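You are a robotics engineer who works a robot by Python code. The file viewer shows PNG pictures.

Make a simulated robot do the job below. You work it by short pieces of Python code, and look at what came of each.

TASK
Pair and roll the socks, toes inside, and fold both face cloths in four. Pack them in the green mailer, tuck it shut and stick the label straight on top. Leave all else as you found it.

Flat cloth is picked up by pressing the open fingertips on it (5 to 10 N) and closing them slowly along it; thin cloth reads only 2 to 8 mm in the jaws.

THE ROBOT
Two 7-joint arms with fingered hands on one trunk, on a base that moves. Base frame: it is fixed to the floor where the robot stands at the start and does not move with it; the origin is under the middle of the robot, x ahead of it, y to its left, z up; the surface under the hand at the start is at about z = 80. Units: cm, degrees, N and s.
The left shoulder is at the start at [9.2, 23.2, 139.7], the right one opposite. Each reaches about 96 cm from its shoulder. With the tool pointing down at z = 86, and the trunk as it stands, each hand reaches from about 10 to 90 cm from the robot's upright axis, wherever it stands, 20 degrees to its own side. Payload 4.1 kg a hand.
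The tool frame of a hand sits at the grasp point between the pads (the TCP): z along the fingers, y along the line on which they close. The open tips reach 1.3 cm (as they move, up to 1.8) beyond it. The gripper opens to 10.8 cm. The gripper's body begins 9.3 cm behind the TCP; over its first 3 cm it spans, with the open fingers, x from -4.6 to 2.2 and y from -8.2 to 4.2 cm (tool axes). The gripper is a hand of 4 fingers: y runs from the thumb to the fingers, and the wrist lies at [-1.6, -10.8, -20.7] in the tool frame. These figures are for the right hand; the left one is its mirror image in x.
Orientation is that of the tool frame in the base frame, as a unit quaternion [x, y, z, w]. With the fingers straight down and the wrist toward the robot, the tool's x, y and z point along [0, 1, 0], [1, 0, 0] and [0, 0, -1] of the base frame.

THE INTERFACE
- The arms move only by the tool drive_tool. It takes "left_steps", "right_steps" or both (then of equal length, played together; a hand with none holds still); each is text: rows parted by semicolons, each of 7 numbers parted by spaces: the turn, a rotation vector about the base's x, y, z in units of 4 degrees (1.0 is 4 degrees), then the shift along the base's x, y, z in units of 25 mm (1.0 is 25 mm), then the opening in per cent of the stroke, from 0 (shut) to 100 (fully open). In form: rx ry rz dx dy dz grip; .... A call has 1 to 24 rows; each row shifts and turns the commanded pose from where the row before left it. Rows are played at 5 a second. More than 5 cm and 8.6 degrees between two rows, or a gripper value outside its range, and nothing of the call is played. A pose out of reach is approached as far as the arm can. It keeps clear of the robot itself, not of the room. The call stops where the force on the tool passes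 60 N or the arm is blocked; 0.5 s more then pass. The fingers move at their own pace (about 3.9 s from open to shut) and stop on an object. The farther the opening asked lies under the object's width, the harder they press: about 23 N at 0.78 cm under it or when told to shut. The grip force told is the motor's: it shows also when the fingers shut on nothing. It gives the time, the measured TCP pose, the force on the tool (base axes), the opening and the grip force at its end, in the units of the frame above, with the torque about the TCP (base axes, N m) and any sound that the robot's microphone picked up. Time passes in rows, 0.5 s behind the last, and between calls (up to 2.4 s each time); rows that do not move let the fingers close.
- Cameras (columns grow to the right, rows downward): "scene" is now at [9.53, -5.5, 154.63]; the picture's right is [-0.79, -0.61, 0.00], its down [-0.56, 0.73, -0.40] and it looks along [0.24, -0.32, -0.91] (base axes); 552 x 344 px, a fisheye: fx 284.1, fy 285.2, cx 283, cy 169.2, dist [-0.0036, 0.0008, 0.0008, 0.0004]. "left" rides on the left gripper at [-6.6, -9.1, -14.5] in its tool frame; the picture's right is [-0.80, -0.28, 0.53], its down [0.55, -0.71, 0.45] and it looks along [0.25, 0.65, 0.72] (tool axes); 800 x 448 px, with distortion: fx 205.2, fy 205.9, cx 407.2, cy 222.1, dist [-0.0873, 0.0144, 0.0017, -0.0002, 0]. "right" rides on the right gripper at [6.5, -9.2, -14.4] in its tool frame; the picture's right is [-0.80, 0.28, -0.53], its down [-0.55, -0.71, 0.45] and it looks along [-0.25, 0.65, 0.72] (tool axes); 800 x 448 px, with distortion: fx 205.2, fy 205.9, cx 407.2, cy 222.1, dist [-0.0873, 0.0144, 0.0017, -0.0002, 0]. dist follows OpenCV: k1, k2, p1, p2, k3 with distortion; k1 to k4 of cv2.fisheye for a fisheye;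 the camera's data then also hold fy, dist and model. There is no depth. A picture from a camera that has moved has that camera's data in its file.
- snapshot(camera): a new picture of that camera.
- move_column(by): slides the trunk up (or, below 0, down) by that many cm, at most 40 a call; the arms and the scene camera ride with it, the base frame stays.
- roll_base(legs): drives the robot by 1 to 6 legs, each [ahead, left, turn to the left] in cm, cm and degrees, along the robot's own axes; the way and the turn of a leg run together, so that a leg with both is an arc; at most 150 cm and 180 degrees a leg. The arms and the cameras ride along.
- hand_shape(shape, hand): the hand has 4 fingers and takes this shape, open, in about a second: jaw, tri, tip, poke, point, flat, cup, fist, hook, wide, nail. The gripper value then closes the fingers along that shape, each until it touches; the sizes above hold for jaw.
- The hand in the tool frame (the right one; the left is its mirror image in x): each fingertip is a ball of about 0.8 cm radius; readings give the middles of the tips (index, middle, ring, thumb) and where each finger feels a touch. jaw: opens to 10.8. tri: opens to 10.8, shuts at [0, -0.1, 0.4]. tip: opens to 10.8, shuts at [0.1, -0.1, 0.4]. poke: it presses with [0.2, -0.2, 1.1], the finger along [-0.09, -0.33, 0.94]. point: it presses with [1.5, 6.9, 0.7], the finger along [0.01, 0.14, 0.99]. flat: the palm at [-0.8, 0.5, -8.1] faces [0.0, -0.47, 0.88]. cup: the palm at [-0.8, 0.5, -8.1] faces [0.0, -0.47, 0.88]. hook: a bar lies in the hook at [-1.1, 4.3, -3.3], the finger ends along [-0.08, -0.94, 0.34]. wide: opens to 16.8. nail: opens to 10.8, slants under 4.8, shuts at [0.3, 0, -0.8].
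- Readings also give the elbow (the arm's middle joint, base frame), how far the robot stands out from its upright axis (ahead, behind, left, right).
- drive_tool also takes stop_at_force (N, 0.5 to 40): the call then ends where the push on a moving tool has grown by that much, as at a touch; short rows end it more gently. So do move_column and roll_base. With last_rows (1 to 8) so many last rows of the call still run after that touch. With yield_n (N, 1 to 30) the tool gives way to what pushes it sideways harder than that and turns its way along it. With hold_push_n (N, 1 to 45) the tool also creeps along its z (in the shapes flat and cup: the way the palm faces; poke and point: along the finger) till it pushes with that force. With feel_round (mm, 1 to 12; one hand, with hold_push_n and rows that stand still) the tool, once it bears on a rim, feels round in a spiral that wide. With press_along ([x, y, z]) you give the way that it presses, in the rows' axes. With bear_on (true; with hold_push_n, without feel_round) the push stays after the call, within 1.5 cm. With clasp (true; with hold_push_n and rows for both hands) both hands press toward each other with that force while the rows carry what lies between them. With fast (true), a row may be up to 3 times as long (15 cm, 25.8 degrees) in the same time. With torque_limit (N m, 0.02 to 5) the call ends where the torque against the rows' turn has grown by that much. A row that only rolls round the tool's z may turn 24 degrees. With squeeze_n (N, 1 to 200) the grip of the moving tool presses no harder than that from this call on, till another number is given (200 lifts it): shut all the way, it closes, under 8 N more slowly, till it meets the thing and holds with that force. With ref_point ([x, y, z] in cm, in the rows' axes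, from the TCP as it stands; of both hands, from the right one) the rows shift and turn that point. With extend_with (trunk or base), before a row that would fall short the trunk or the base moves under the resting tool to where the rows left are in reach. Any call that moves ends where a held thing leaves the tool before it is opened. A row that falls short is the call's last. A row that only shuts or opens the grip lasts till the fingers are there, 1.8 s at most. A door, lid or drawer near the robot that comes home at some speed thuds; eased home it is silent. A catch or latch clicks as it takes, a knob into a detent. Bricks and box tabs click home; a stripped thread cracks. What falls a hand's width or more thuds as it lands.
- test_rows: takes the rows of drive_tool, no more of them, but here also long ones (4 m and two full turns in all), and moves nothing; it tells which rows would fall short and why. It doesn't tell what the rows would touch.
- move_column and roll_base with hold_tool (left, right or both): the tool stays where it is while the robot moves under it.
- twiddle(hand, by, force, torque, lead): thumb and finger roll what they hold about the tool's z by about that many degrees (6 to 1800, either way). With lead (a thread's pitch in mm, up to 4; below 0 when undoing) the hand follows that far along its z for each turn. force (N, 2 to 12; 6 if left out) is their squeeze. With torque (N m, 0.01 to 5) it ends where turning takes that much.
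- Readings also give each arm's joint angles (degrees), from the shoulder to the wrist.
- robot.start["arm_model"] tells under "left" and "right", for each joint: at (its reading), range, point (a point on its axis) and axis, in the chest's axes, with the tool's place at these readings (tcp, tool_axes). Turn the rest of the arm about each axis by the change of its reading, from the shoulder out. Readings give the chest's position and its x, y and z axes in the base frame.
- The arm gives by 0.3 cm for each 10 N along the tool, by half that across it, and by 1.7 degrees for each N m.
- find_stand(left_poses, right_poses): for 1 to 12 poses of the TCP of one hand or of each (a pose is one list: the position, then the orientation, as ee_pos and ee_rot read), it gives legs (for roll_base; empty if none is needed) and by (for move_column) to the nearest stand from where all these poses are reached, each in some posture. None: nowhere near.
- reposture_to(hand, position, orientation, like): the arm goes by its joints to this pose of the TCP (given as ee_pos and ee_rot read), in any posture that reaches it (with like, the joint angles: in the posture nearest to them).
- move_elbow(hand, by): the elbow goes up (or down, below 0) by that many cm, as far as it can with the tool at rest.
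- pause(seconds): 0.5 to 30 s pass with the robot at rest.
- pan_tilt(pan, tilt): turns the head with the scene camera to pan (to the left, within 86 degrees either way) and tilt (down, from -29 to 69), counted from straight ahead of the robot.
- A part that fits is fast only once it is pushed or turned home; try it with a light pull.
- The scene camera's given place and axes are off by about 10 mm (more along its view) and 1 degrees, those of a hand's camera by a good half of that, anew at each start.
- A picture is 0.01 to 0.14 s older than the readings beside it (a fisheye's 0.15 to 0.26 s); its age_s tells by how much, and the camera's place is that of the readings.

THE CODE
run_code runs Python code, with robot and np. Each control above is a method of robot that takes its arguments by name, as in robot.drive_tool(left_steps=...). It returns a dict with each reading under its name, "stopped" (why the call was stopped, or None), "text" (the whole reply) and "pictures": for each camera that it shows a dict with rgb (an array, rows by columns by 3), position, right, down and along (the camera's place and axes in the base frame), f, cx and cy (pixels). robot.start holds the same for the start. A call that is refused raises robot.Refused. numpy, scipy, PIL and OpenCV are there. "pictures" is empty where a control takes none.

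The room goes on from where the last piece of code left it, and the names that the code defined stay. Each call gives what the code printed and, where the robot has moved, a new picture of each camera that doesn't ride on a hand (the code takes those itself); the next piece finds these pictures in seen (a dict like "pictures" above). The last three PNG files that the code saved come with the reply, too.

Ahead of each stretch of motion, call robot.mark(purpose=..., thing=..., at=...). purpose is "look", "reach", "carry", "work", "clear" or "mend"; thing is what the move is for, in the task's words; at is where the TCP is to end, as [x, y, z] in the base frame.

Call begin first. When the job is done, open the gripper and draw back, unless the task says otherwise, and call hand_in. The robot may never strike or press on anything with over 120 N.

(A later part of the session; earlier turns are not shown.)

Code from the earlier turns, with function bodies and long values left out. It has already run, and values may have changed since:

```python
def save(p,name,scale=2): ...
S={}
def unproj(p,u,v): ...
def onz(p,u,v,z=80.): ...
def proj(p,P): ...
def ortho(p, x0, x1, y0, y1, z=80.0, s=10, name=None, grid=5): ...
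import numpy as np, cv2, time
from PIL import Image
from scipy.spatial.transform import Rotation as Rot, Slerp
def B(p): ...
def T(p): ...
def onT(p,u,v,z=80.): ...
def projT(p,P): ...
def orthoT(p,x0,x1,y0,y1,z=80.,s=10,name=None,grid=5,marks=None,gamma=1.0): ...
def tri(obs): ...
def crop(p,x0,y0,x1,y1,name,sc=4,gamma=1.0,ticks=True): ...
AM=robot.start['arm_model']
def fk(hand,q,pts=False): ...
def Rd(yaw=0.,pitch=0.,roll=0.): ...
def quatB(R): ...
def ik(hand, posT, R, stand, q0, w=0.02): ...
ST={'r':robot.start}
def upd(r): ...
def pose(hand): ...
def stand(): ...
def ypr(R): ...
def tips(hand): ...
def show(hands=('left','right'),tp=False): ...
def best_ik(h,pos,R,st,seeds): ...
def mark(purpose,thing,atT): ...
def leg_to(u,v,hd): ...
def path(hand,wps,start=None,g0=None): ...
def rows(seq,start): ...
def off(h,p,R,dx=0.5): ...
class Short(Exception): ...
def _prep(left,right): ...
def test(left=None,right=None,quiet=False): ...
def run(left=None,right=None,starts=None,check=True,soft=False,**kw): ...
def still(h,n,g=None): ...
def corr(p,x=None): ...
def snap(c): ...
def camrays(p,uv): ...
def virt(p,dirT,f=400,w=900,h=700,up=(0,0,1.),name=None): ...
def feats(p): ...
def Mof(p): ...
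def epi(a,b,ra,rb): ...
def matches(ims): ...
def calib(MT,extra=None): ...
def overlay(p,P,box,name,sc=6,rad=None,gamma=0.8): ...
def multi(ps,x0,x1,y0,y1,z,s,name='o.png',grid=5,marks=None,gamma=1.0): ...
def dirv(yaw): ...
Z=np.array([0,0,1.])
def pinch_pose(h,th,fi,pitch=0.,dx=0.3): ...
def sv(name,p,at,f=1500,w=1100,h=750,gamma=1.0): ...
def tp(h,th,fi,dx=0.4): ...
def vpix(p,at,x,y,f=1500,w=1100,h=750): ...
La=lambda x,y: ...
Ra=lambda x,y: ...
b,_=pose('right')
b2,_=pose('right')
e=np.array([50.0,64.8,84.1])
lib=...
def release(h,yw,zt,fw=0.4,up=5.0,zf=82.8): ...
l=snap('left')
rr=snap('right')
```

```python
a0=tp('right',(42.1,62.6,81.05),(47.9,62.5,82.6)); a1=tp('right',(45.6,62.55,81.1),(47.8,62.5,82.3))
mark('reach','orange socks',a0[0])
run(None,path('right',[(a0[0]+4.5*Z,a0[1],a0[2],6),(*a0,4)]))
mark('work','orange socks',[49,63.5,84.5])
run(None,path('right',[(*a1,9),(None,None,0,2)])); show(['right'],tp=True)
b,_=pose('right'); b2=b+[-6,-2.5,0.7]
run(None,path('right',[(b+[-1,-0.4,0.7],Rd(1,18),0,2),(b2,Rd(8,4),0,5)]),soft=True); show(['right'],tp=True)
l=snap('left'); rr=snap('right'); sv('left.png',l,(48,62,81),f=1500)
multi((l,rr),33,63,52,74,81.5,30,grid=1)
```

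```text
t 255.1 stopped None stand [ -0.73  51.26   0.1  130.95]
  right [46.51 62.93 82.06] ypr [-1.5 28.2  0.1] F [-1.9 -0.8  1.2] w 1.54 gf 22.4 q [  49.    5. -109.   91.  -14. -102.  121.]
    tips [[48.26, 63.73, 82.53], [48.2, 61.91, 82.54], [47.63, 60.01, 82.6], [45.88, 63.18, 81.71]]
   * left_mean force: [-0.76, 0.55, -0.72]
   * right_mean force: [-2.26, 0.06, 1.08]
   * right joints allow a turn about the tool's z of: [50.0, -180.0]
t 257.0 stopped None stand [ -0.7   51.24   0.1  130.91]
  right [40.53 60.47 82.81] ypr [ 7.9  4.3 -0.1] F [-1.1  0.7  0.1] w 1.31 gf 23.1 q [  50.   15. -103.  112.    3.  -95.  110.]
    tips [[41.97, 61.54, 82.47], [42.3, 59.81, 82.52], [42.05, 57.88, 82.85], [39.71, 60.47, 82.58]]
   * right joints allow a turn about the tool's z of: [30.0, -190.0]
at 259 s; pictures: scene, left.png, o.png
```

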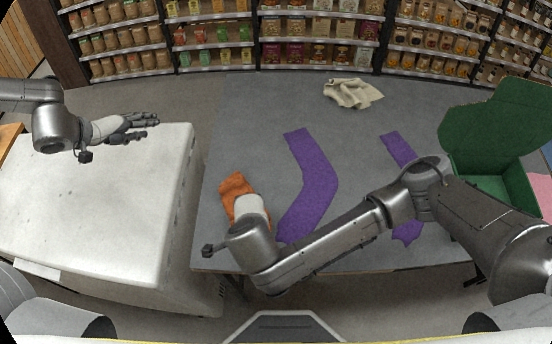

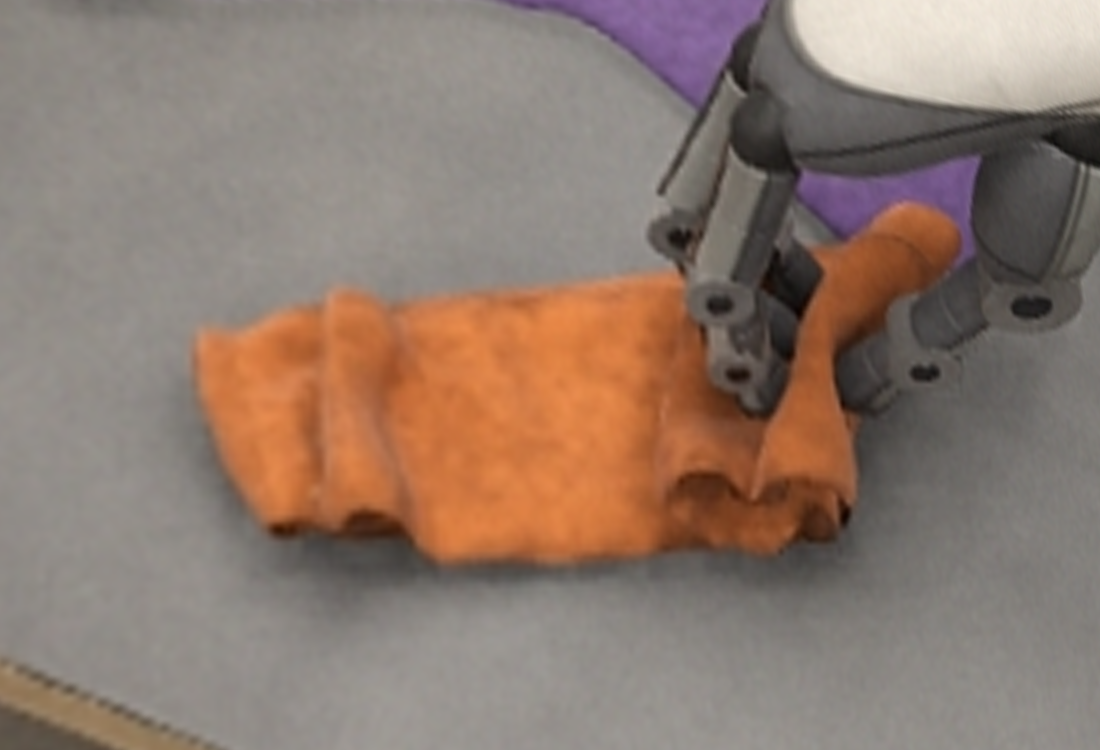

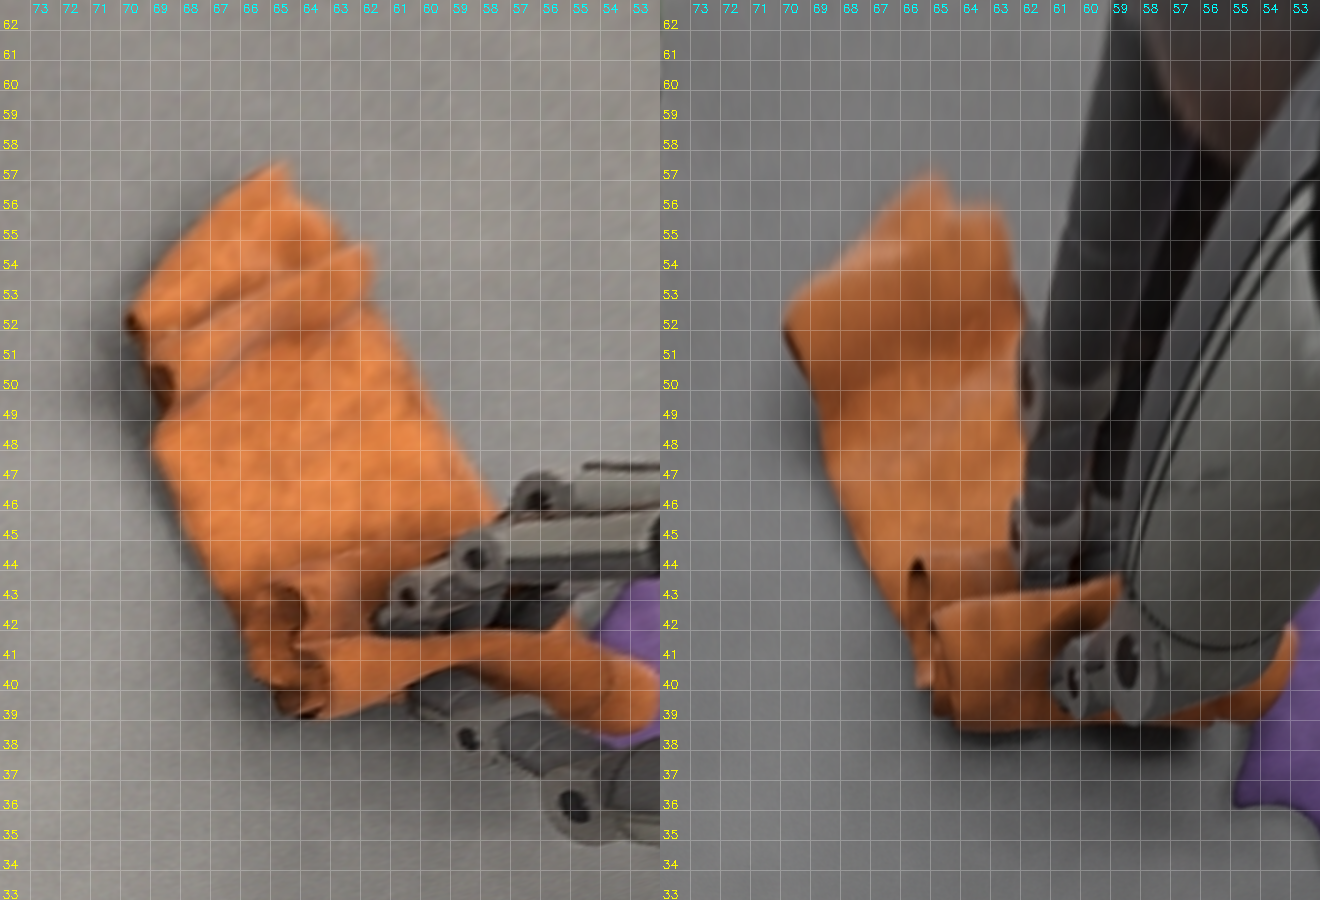

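```python
b2,_=pose('right'); e=np.array([48.3,64.7,84.6])
run(None,path('right',[(b2+[0.7,0.1,1.9],Rd(10,-6),0,3),(b2+[2.6,0.8,3.9],Rd(16,-24),0,4),(b2+[5.8,2.6,3.9],Rd(24,-42),0,4),(e,Rd(30,-55),0,4)]),soft=True); show(['right'],tp=True)
l=snap('left'); sv('a.png',l,(48,64,81),f=2000)
release('right',28,83.7,fw=0.3,zf=83.3); show(['right'],tp=True)
l=snap('left'); rr=snap('right'); sv('left.png',l,(49,64,81),f=2000); sv('right.png',rr,(49,64,82),f=1000)
multi((l,rr),36,62,54,76,82.5,30,grid=1)
```

```text
t 262.2 stopped None stand [ -0.61  51.29   0.1  130.94]
  right [48.43 64.76 84.43] ypr [ 29.8 -54.9  -0. ] F [-0.4  1.  -1.2] w 0.82 gf 22.9 q [ 70.  -6. -82.  52.  83. -88.  41.]
    tips [[48.27, 65.87, 83.29], [49.29, 64.11, 83.14], [50.37, 62.52, 83.59], [47.85, 64.57, 84.96]]
   * right joints allow a turn about the tool's z of: [20.0, -40.0]
t 268.2 stopped None stand [ -0.65  51.24   0.1  130.92]
  right [49.42 65.55 89.6 ] ypr [28.3 11.1 -0. ] F [-0.8  1.3 -1.4] w 3.55 gf 0.1 q [ 61.  19. -98. 108.   4. -73.  95.]
    tips [[51.27, 67.58, 89.72], [52.17, 66.01, 89.74], [53.0, 64.31, 90.09], [47.21, 64.18, 88.78]]
   * right joints allow a turn about the tool's z of: [90.0, -160.0]
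at 268 s; pictures: scene, left.png, right.png, o.png
```

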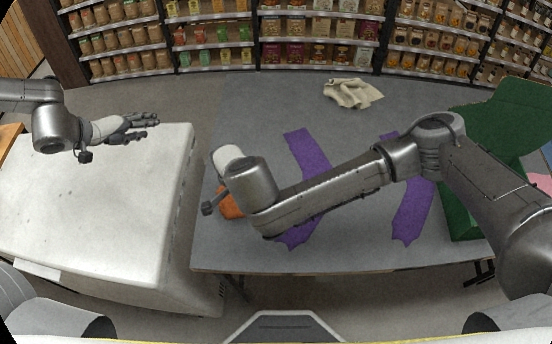

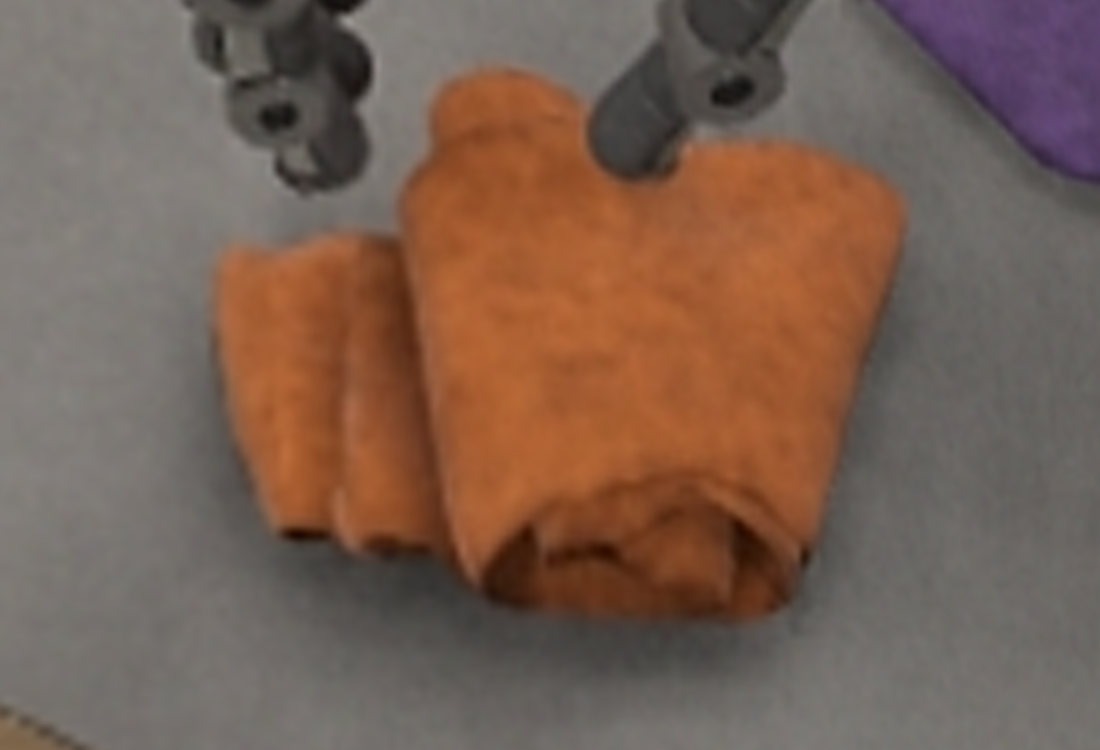

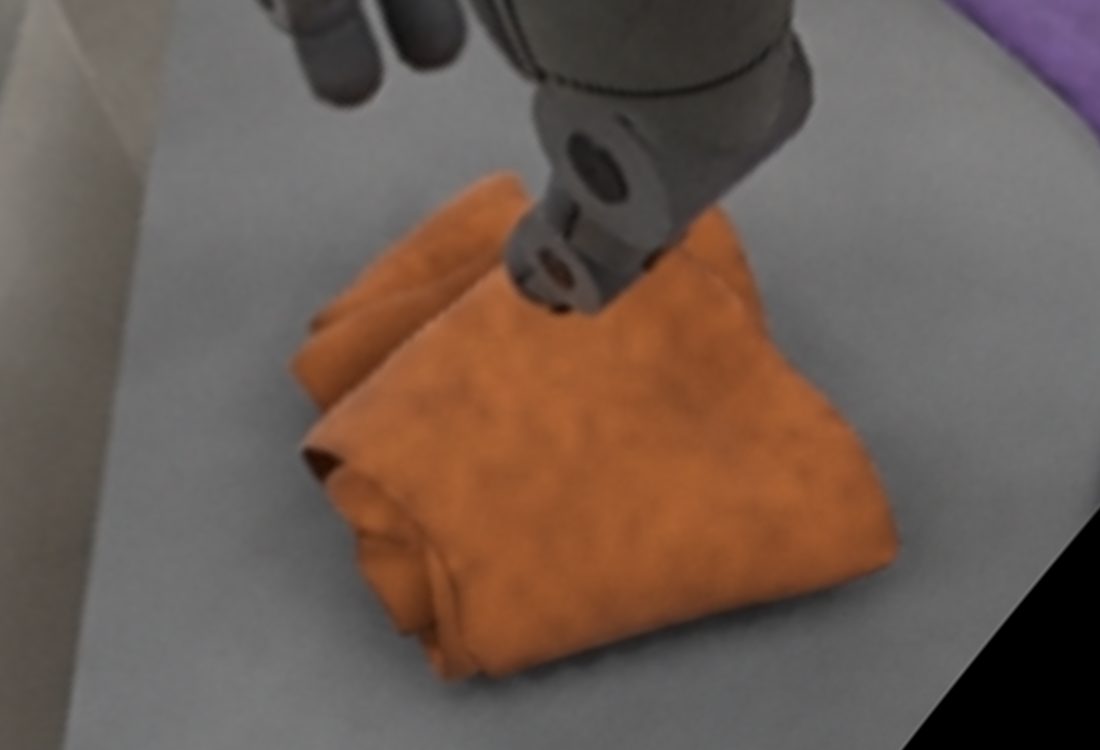

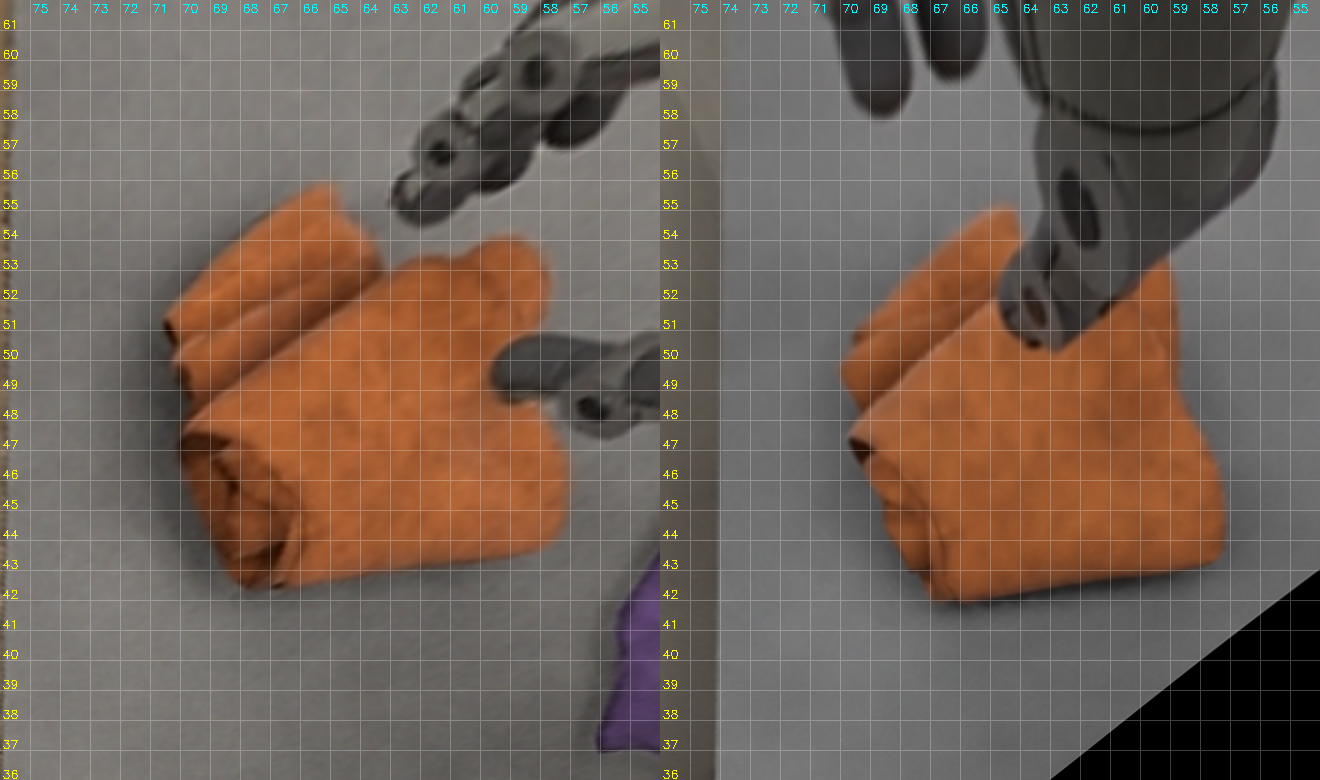

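```python
a0=tp('right',(41.2,61.9,81.05),(47.7,63.6,83.0)); a1=tp('right',(45.1,62.9,81.2),(47.4,63.5,82.6))
mark('reach','orange socks',a0[0])
run(None,path('right',[(a0[0]+4.8*Z,a0[1],a0[2],7),(*a0,4)]))
mark('work','orange socks',[50,64,85])
run(None,path('right',[(*a1,10),(None,None,0,3)])); show(['right'],tp=True)
b,_=pose('right'); b2=b+[-2,-1.5,0.8]; d=dirv(24)
e=b2+7.0*d; e[2]=84.8
run(None,path('right',[(b2,Rd(14,12),0,4),(b2+0.7*d+1.9*Z,Rd(17,-6),0,3),(b2+2.6*d+3.7*Z,Rd(20,-24),0,4),(b2+5.5*d+3.6*Z,Rd(24,-42),0,4),(e,Rd(27,-55),0,4)]),soft=True); show(['right'],tp=True)
l=snap('left'); rr=snap('right'); sv('left.png',l,(49,64,81),f=2000); sv('right.png',rr,(49,64,82),f=1000)
```

```text
t 275.3 stopped None stand [ -0.74  51.22   0.1  130.89]
  right [45.92 63.56 82.3 ] ypr [14.6 30.6  0.1] F [-2.4 -1.   1.4] w 1.1 gf 22.6 q [  48.   12. -110.   95.  -26.  -88.  115.]
    tips [[47.05, 64.79, 82.63], [47.63, 63.04, 82.76], [47.57, 61.24, 82.93], [45.53, 63.64, 82.0]]
   * left_mean force: [-1.46, 0.95, 0.41]
   * right_mean force: [-2.58, 0.0, 1.2]
   * right joints allow a turn about the tool's z of: [70.0, -190.0]
t 280.9 stopped None stand [ -0.61  51.31   0.1  130.9 ]
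  right [50.44 64.93 84.58] ypr [ 26.7 -55.1  -0.2] F [-1.5  2.3 -0.4] w 0.61 gf 22.8 q [ 72.  -9. -82.  43.  86. -87.  38.]
    tips [[50.42, 65.9, 83.4], [51.21, 64.26, 83.34], [51.94, 62.65, 83.94], [49.91, 64.82, 85.1]]
   * right joints allow a turn about the tool's z of: [10.0, -30.0]
at 281 s; pictures: scene, left.png, right.png
```

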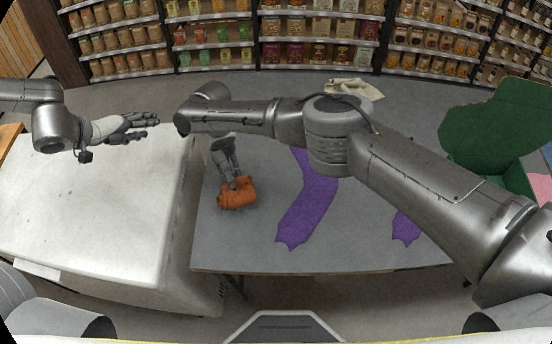

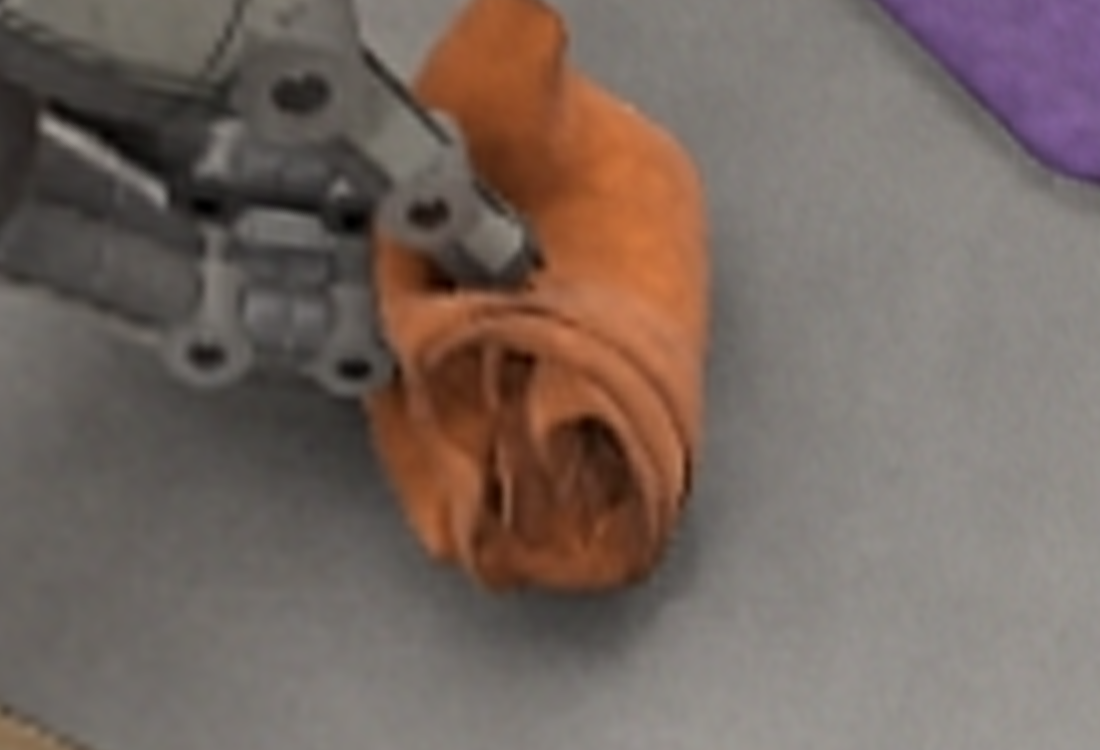

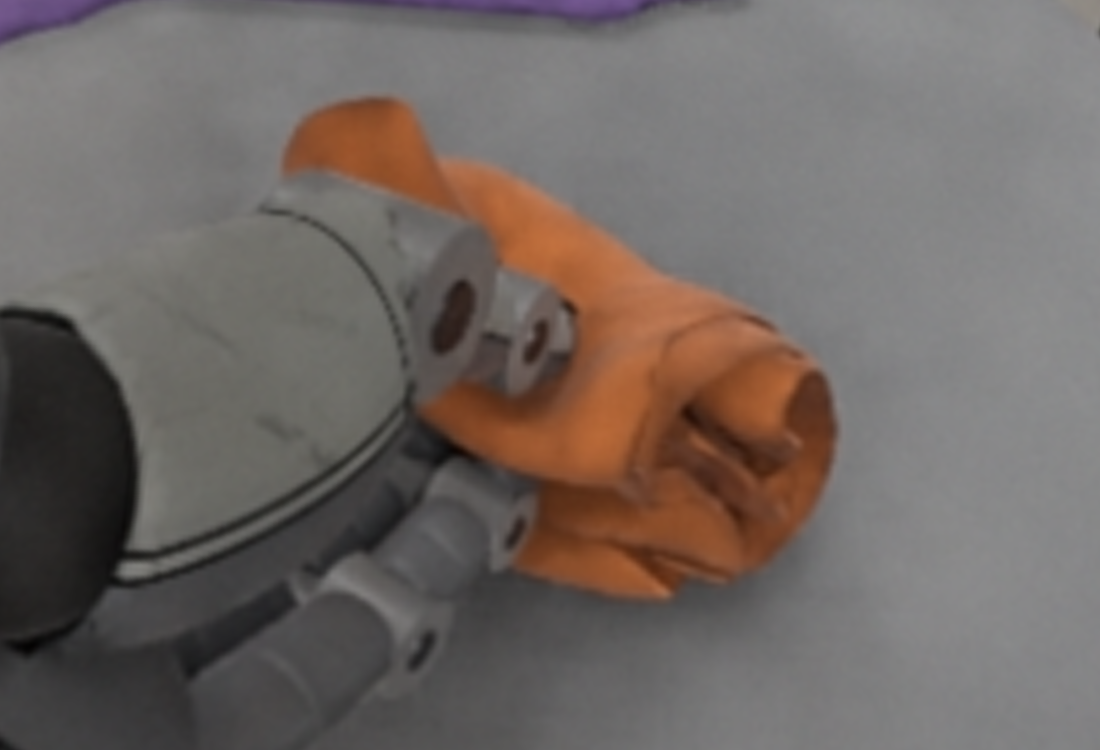

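```python
mark('clear','orange socks',[52,66,91])
release('right',26,84.5,fw=1.0,zf=83.4,up=6); show(['right'],tp=True)
l=snap('left'); rr=snap('right'); sv('left.png',l,(49,64,81),f=2000); sv('right.png',rr,(49,64,82),f=1000)
multi((l,rr),38,62,54,76,82.5,30,grid=1)
```

```text
t 285.7 stopped None stand [ -0.63  51.25   0.1  130.91]
  right [52.18 65.98 91.45] ypr [26.2 11.2 -0.2] F [ 0.1  0.5 -1.9] w 3.78 gf 0.0 q [ 66.  18. -97. 106.   8. -73.  97.]
    tips [[54.21, 67.92, 91.66], [54.92, 66.28, 91.54], [55.81, 64.62, 91.88], [49.93, 64.65, 90.61]]
   * right joints allow a turn about the tool's z of: [90.0, -160.0]
at 286 s; pictures: scene, left.png, right.png, o.png
```

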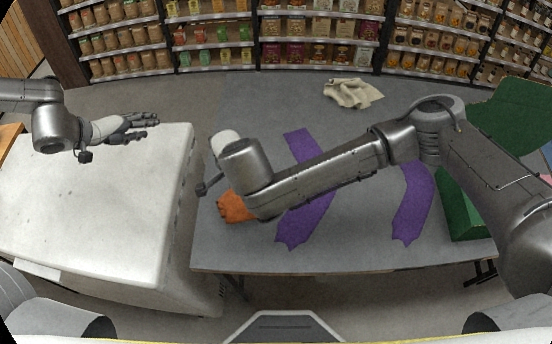

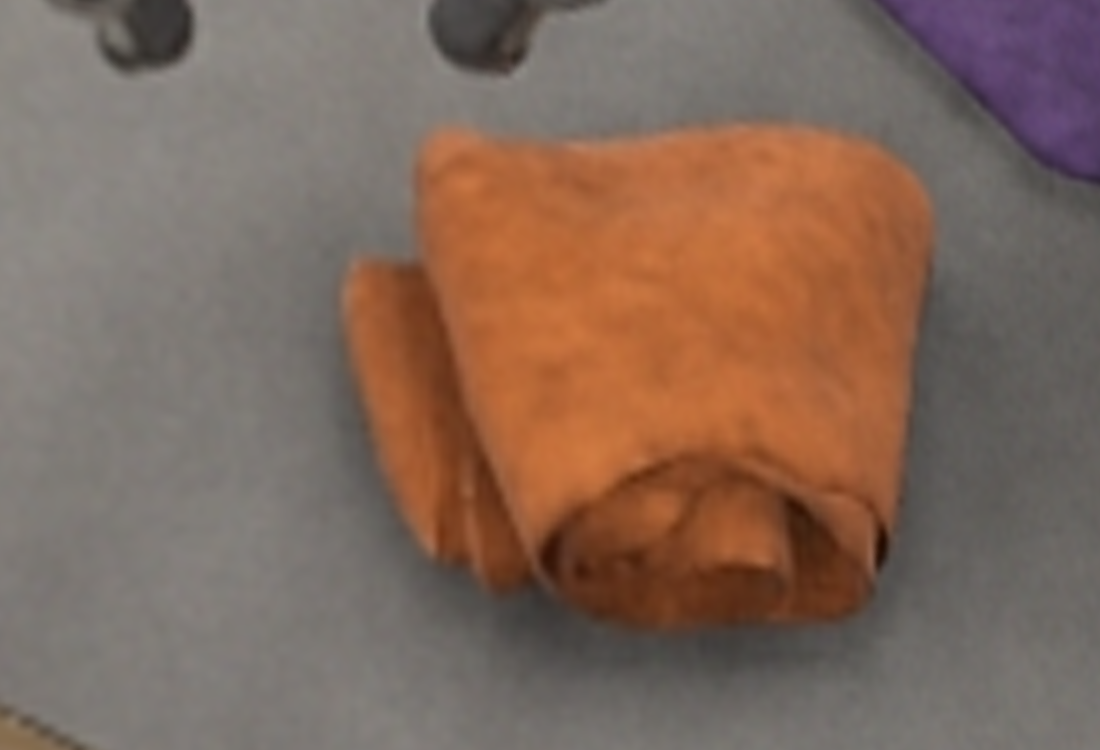

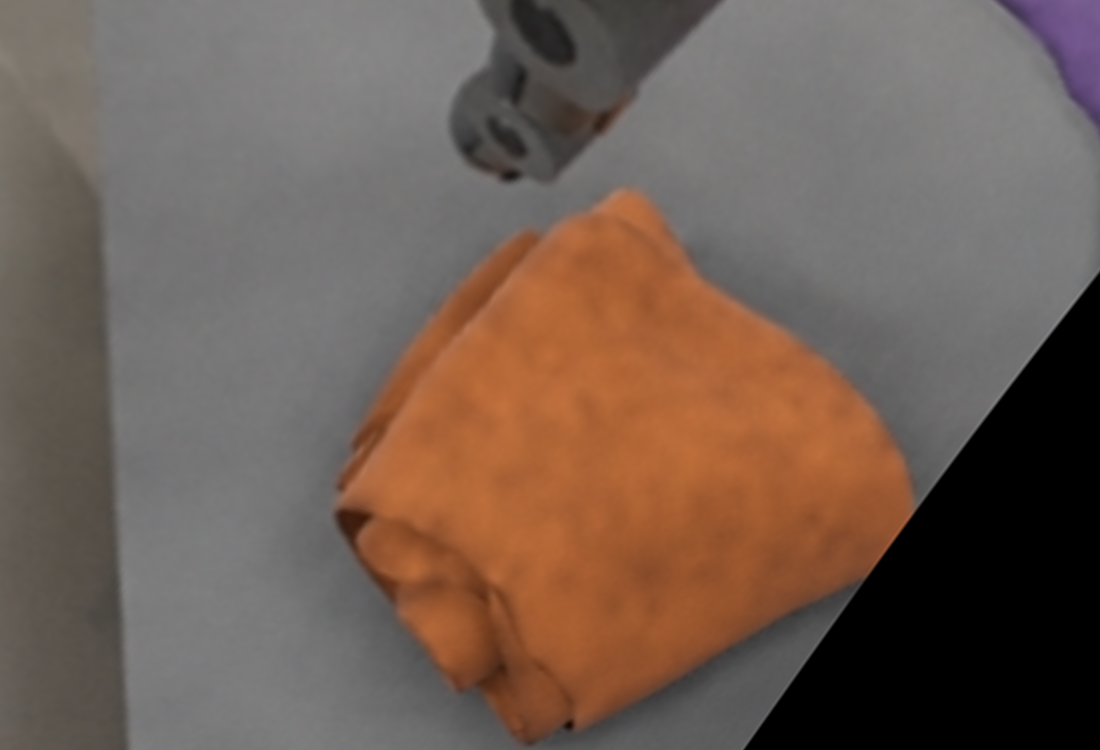

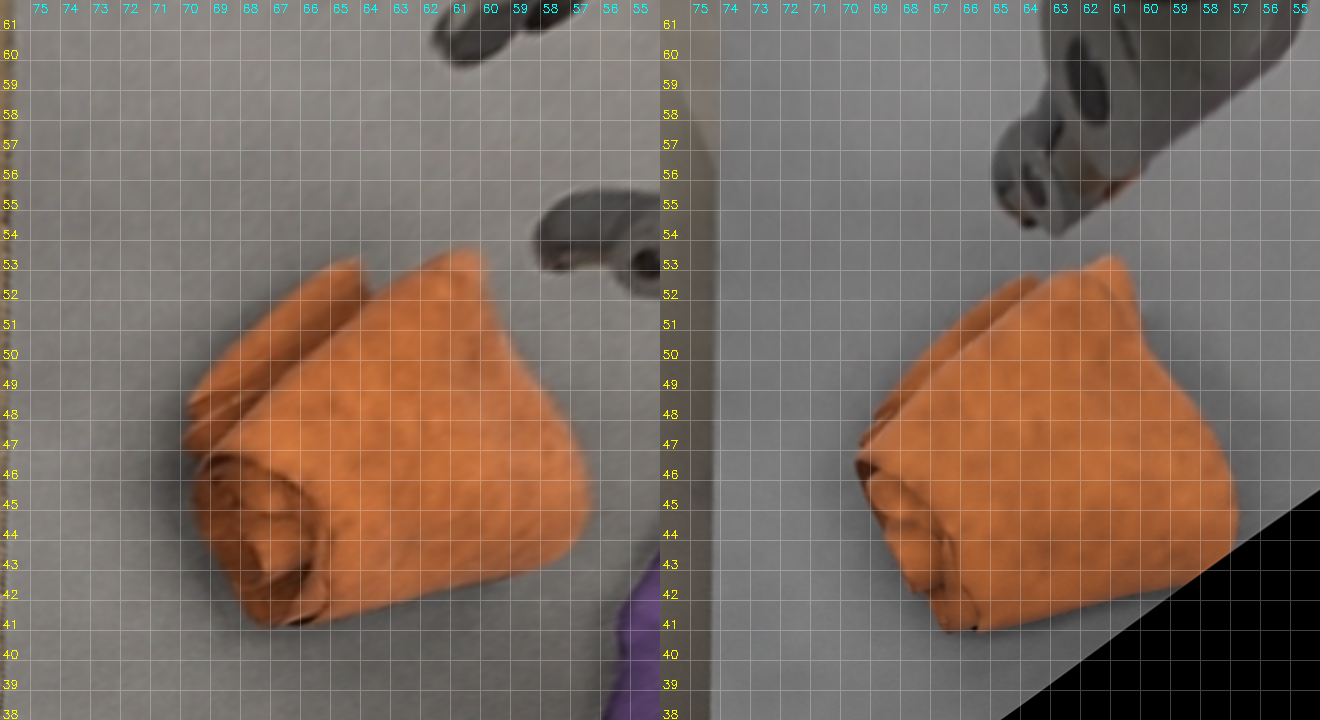

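```python
qL_=[80,20,-110,60,-130,40,-90]; qR_=ST['r']['right_joint angles']
for st in [(0,27,0,131),(2,24,0,131),(0,27,-10,131)]:
    print(st)
    for h,pos,R in [('left',(70.5,15.5,81.5),Rd(-67)),('left',(70.5,15.5,81.5),Rd(-45)),('left',(70.5,15.5,81.5),Rd(20)),('left',(70.5,40,82),Rd(-67)),('right',(39.5,17,81.5),Rd(60)),('right',(39.5,42,82),Rd(60)),('right',(39.5,17,81.5),Rd(-25))]:
        s,e,a_=ik(h,pos,R,st,qL_ if h=='left' else qR_); print('  ',h,pos,ypr(R).round(0),s.round(0),round(e,1),round(a_,1))
orthoT(corr(S['s3']),28,82,0,60,z=80.4,name='o.png',s=18,grid=2.5)
```

```text
(0, 27, 0, 131)
   left (70.5, 15.5, 81.5) [-67.  -0.   0.] [  85.   -7. -145.   27. -162.  -29.  -68.] 0.2 0.5
   left (70.5, 15.5, 81.5) [-45.  -0.   0.] [  74.   10. -102.   42.  -90.   21. -170.] 1.2 3.1
   left (70.5, 15.5, 81.5) [20. -0.  0.] [  77.   -8.  -99.   23. -121.   56.  -94.] 0.0 0.0
   left (70.5, 40, 82) [-67.  -0.   0.] [  86.   24. -135.   52. -162.  -28.  -93.] 0.0 0.0
   right (39.5, 17, 81.5) [60. -0.  0.] [  58.   54. -117.  121.  -11.  -33.   79.] 0.0 0.0
   right (39.5, 42, 82) [60. -0.  0.] [  65.   17. -111.  107.   10.  -49.   81.] 0.0 0.0
   right (39.5, 17, 81.5) [-25.  -0.   0.] [  36.   34.  -96.  124.    2. -107.  126.] 0.0 0.0
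(2, 24, 0, 131)
   left (70.5, 15.5, 81.5) [-67.  -0.   0.] [  89.   -0. -140.   42. -161.  -22.  -74.] 0.0 0.0
   left (70.5, 15.5, 81.5) [-45.  -0.   0.] [  74.   15. -103.   48.  -90.   20. -170.] 0.4 1.2
   left (70.5, 15.5, 81.5) [20. -0.  0.] [  79.    0. -103.   41. -122.   59.  -83.] 0.0 0.0
   left (70.5, 40, 82) [-67.  -0.   0.] [  86.   29. -134.   58. -162.  -26.  -97.] 0.0 0.0
   right (39.5, 17, 81.5) [60. -0.  0.] [  58.   49. -118.  122.  -11.  -39.   81.] 0.0 0.0
   right (39.5, 42, 82) [60. -0.  0.] [  65.   13. -111.  106.   11.  -52.   82.] 0.0 0.0
   right (39.5, 17, 81.5) [-25.  -0.   0.] [  35.   29.  -96.  124.    1. -112.  126.] 0.0 0.0
(0, 27, -10, 131)
   left (70.5, 15.5, 81.5) [-67.  -0.   0.] [  89.    9. -140.   47. -157.  -18.  -77.] 0.0 0.0
   left (70.5, 15.5, 81.5) [-45.  -0.   0.] [  69.   24.  -93.   51.  -98.   24. -167.] 0.0 0.0
   left (70.5, 15.5, 81.5) [20. -0.  0.] [  78.    9. -104.   44. -121.   60.  -78.] 0.0 0.0
   left (70.5, 40, 82) [-67.  -0.   0.] [  84.   39. -133.   64. -159.  -22. -100.] 0.0 0.0
   right (39.5, 17, 81.5) [60. -0.  0.] [  65.   43. -119.  116.   -4.  -29.   75.] 0.0 0.0
   right (39.5, 42, 82) [60. -0.  0.] [  69.    8. -112.  101.   15.  -44.   76.] 0.0 0.0
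   right (39.5, 17, 81.5) [-25.  -0.   0.] [  41.   27.  -98.  119.    4. -104.  121.] 0.0 0.0
at 286 s; pictures: o.png
```

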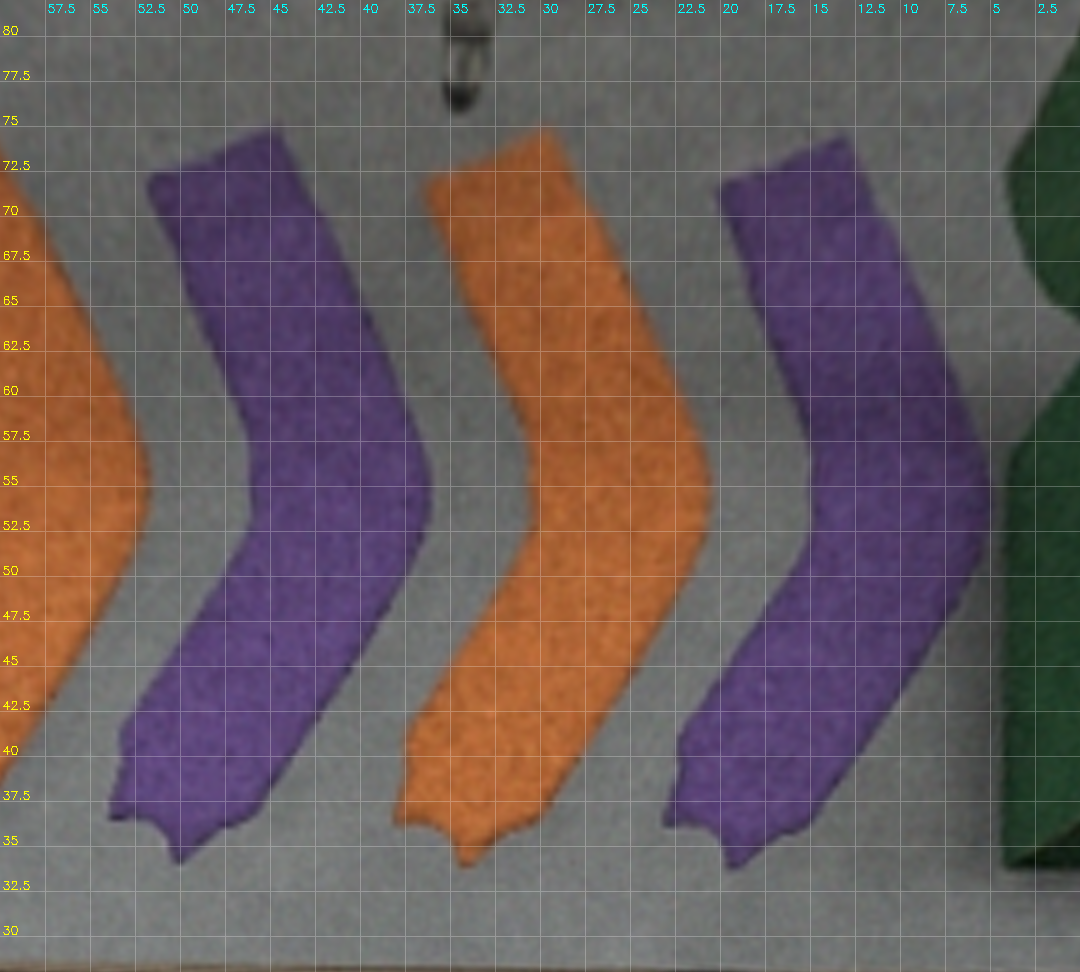

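```python
import inspect
ps=snap('scene'); pl=snap('left'); pr=snap('right')
Image.fromarray(ps['rgb']).resize((1104,688),Image.LANCZOS).save('a.png')
orthoT(ps,20,100,-70,90,80.3,7,'b.png')
Image.fromarray(pl['rgb']).resize((1400,784),Image.LANCZOS).save('c.png')
show()
```

```text
t 285.7 stopped None stand [ -0.63  51.25   0.1  130.91]
  left [49.93 88.03 98.93] ypr [-24.8   0.    0.1] F [-1.2  1.1 -1.2] w 0.0 gf 0.0 q [ 109.   84. -144.  113. -124.    8. -129.]
  right [52.18 65.98 91.45] ypr [26.2 11.2 -0.2] F [ 0.1  0.5 -1.9] w 3.78 gf 0.0 q [ 66.  18. -97. 106.   8. -73.  97.]
   * right joints allow a turn about the tool's z of: [90.0, -160.0]
at 286 s; pictures: a.png, b.png, c.png
```

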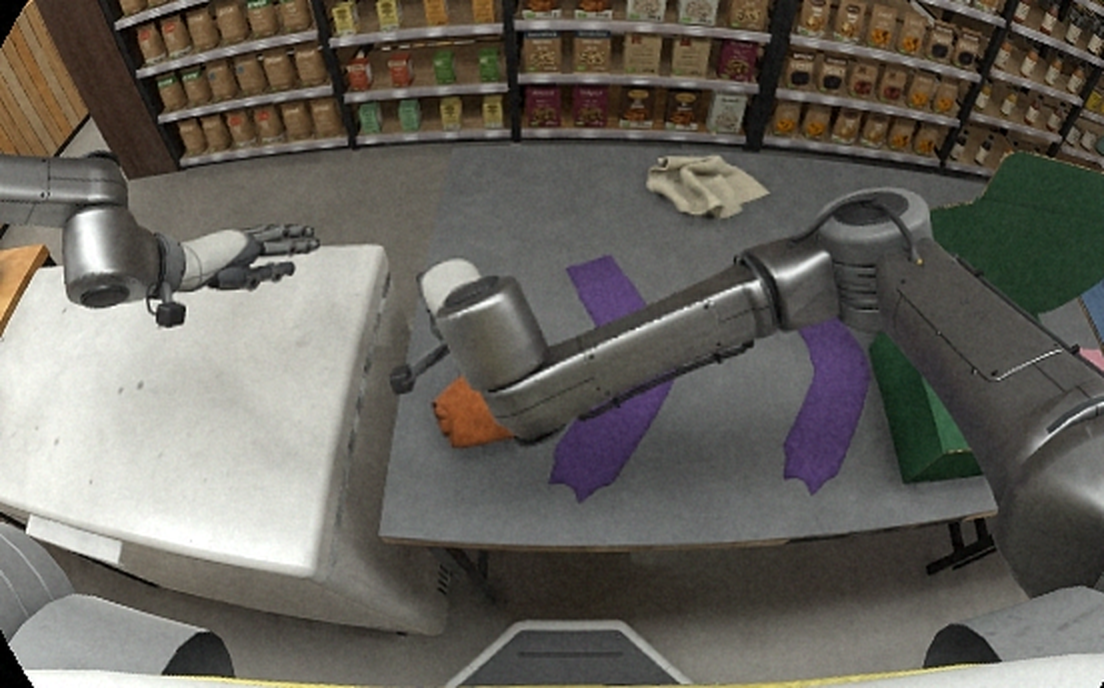

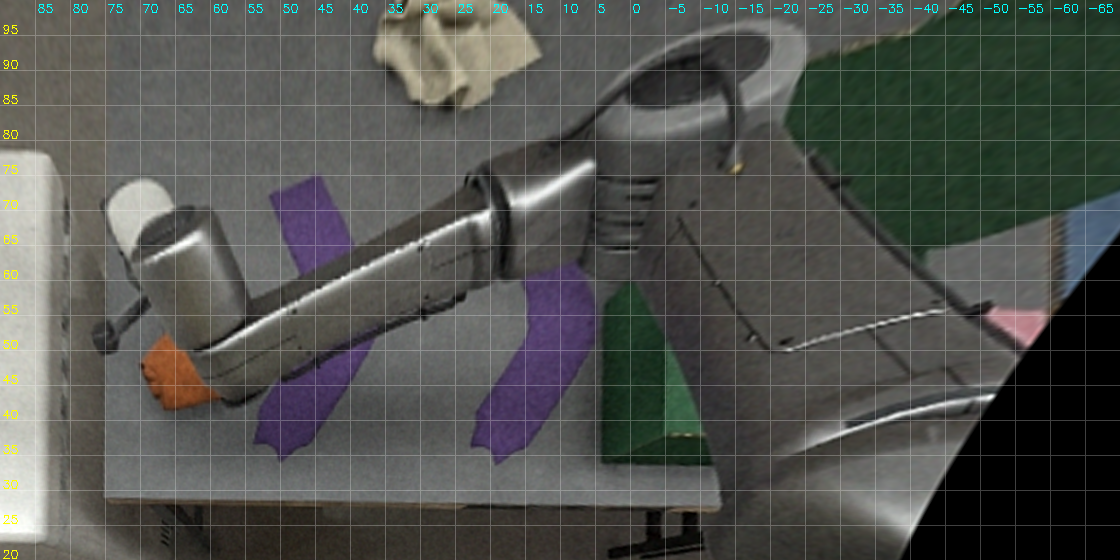

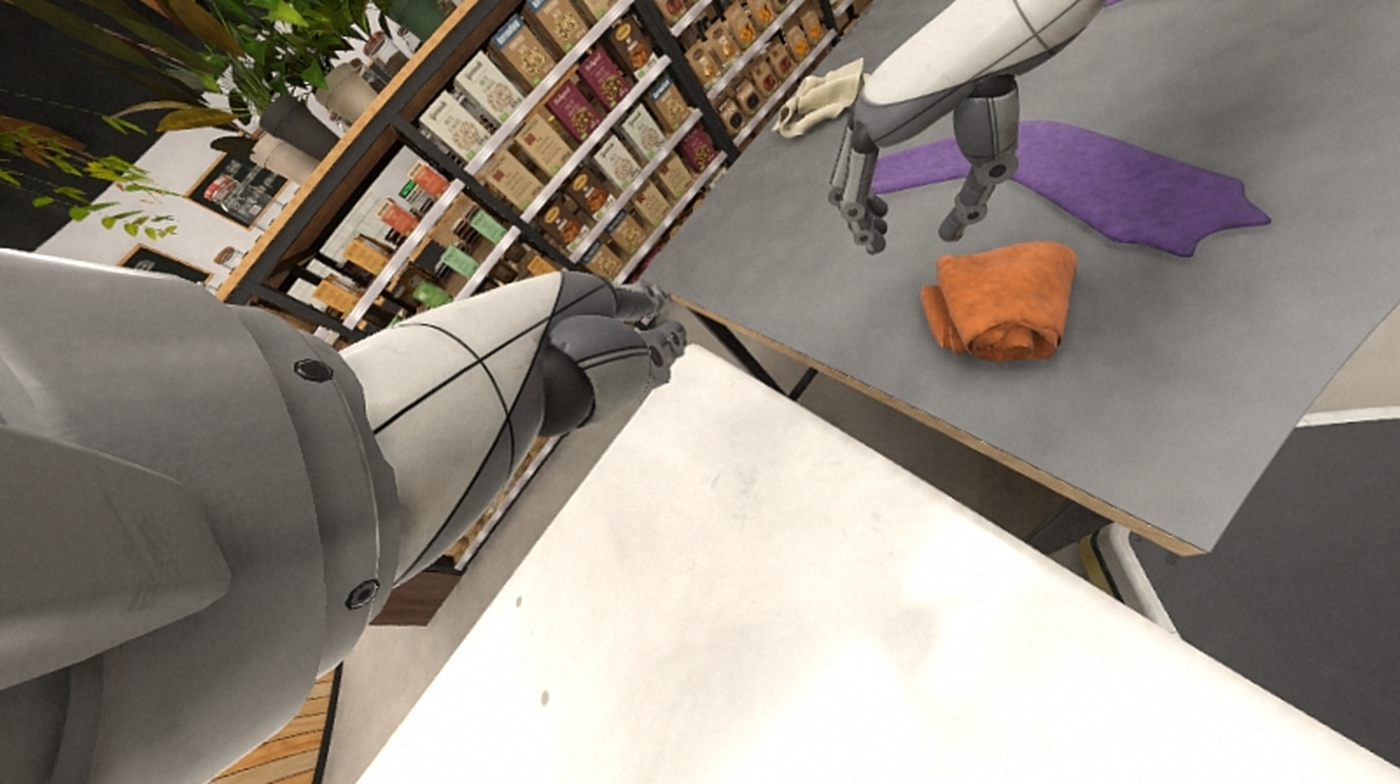

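```python
r=ST['r']
print(r['text'])
def armpts(h,q=None,st=None):
    st=st or stand(); q=ST['r'][h+'_joint angles'] if q is None else q
    p,R,P,AX=fk(h,q,pts=True); Rc=Rot.from_euler('z',st[2],degrees=True).as_matrix(); c=np.array([st[0],st[1],st[3]])
    return P@Rc.T+c, Rc@p+c
for h in ('left','right'):
    print(h,armpts(h)[0].round(1), AM[h]['range'])
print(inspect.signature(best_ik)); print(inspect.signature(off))
```

```text
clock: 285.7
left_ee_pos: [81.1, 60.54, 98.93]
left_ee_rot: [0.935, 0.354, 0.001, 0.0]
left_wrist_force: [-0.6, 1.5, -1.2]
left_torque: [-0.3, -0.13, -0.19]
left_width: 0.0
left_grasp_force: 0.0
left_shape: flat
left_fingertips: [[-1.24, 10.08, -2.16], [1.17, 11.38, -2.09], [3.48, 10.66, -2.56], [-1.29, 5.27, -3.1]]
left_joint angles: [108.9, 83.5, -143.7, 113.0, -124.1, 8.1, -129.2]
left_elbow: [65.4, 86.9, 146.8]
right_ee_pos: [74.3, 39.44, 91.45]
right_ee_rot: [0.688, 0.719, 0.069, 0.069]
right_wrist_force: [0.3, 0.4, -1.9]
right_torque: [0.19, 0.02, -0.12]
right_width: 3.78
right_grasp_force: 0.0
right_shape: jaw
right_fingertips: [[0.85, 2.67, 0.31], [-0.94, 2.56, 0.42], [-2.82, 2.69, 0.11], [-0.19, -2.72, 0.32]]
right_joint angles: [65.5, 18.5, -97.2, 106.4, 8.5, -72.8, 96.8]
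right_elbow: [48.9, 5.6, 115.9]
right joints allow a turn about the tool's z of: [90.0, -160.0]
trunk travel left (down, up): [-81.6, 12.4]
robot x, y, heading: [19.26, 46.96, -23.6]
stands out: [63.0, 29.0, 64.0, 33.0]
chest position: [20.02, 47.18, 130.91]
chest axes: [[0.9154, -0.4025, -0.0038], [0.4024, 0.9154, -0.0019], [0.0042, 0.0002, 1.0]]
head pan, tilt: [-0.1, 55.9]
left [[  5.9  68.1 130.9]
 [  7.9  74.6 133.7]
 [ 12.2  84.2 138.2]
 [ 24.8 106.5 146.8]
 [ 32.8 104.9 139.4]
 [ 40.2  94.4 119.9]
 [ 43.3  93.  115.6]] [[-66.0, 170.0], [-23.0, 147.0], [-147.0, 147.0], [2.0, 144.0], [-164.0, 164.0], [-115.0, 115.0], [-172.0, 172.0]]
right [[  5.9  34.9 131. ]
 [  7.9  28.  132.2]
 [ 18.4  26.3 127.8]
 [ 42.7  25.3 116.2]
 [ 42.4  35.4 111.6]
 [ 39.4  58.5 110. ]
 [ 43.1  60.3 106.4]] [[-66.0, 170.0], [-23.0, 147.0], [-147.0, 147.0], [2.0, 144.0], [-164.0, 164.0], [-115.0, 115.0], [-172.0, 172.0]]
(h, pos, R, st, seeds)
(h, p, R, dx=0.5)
at 286 s; pictures: none, as the robot has not moved
```

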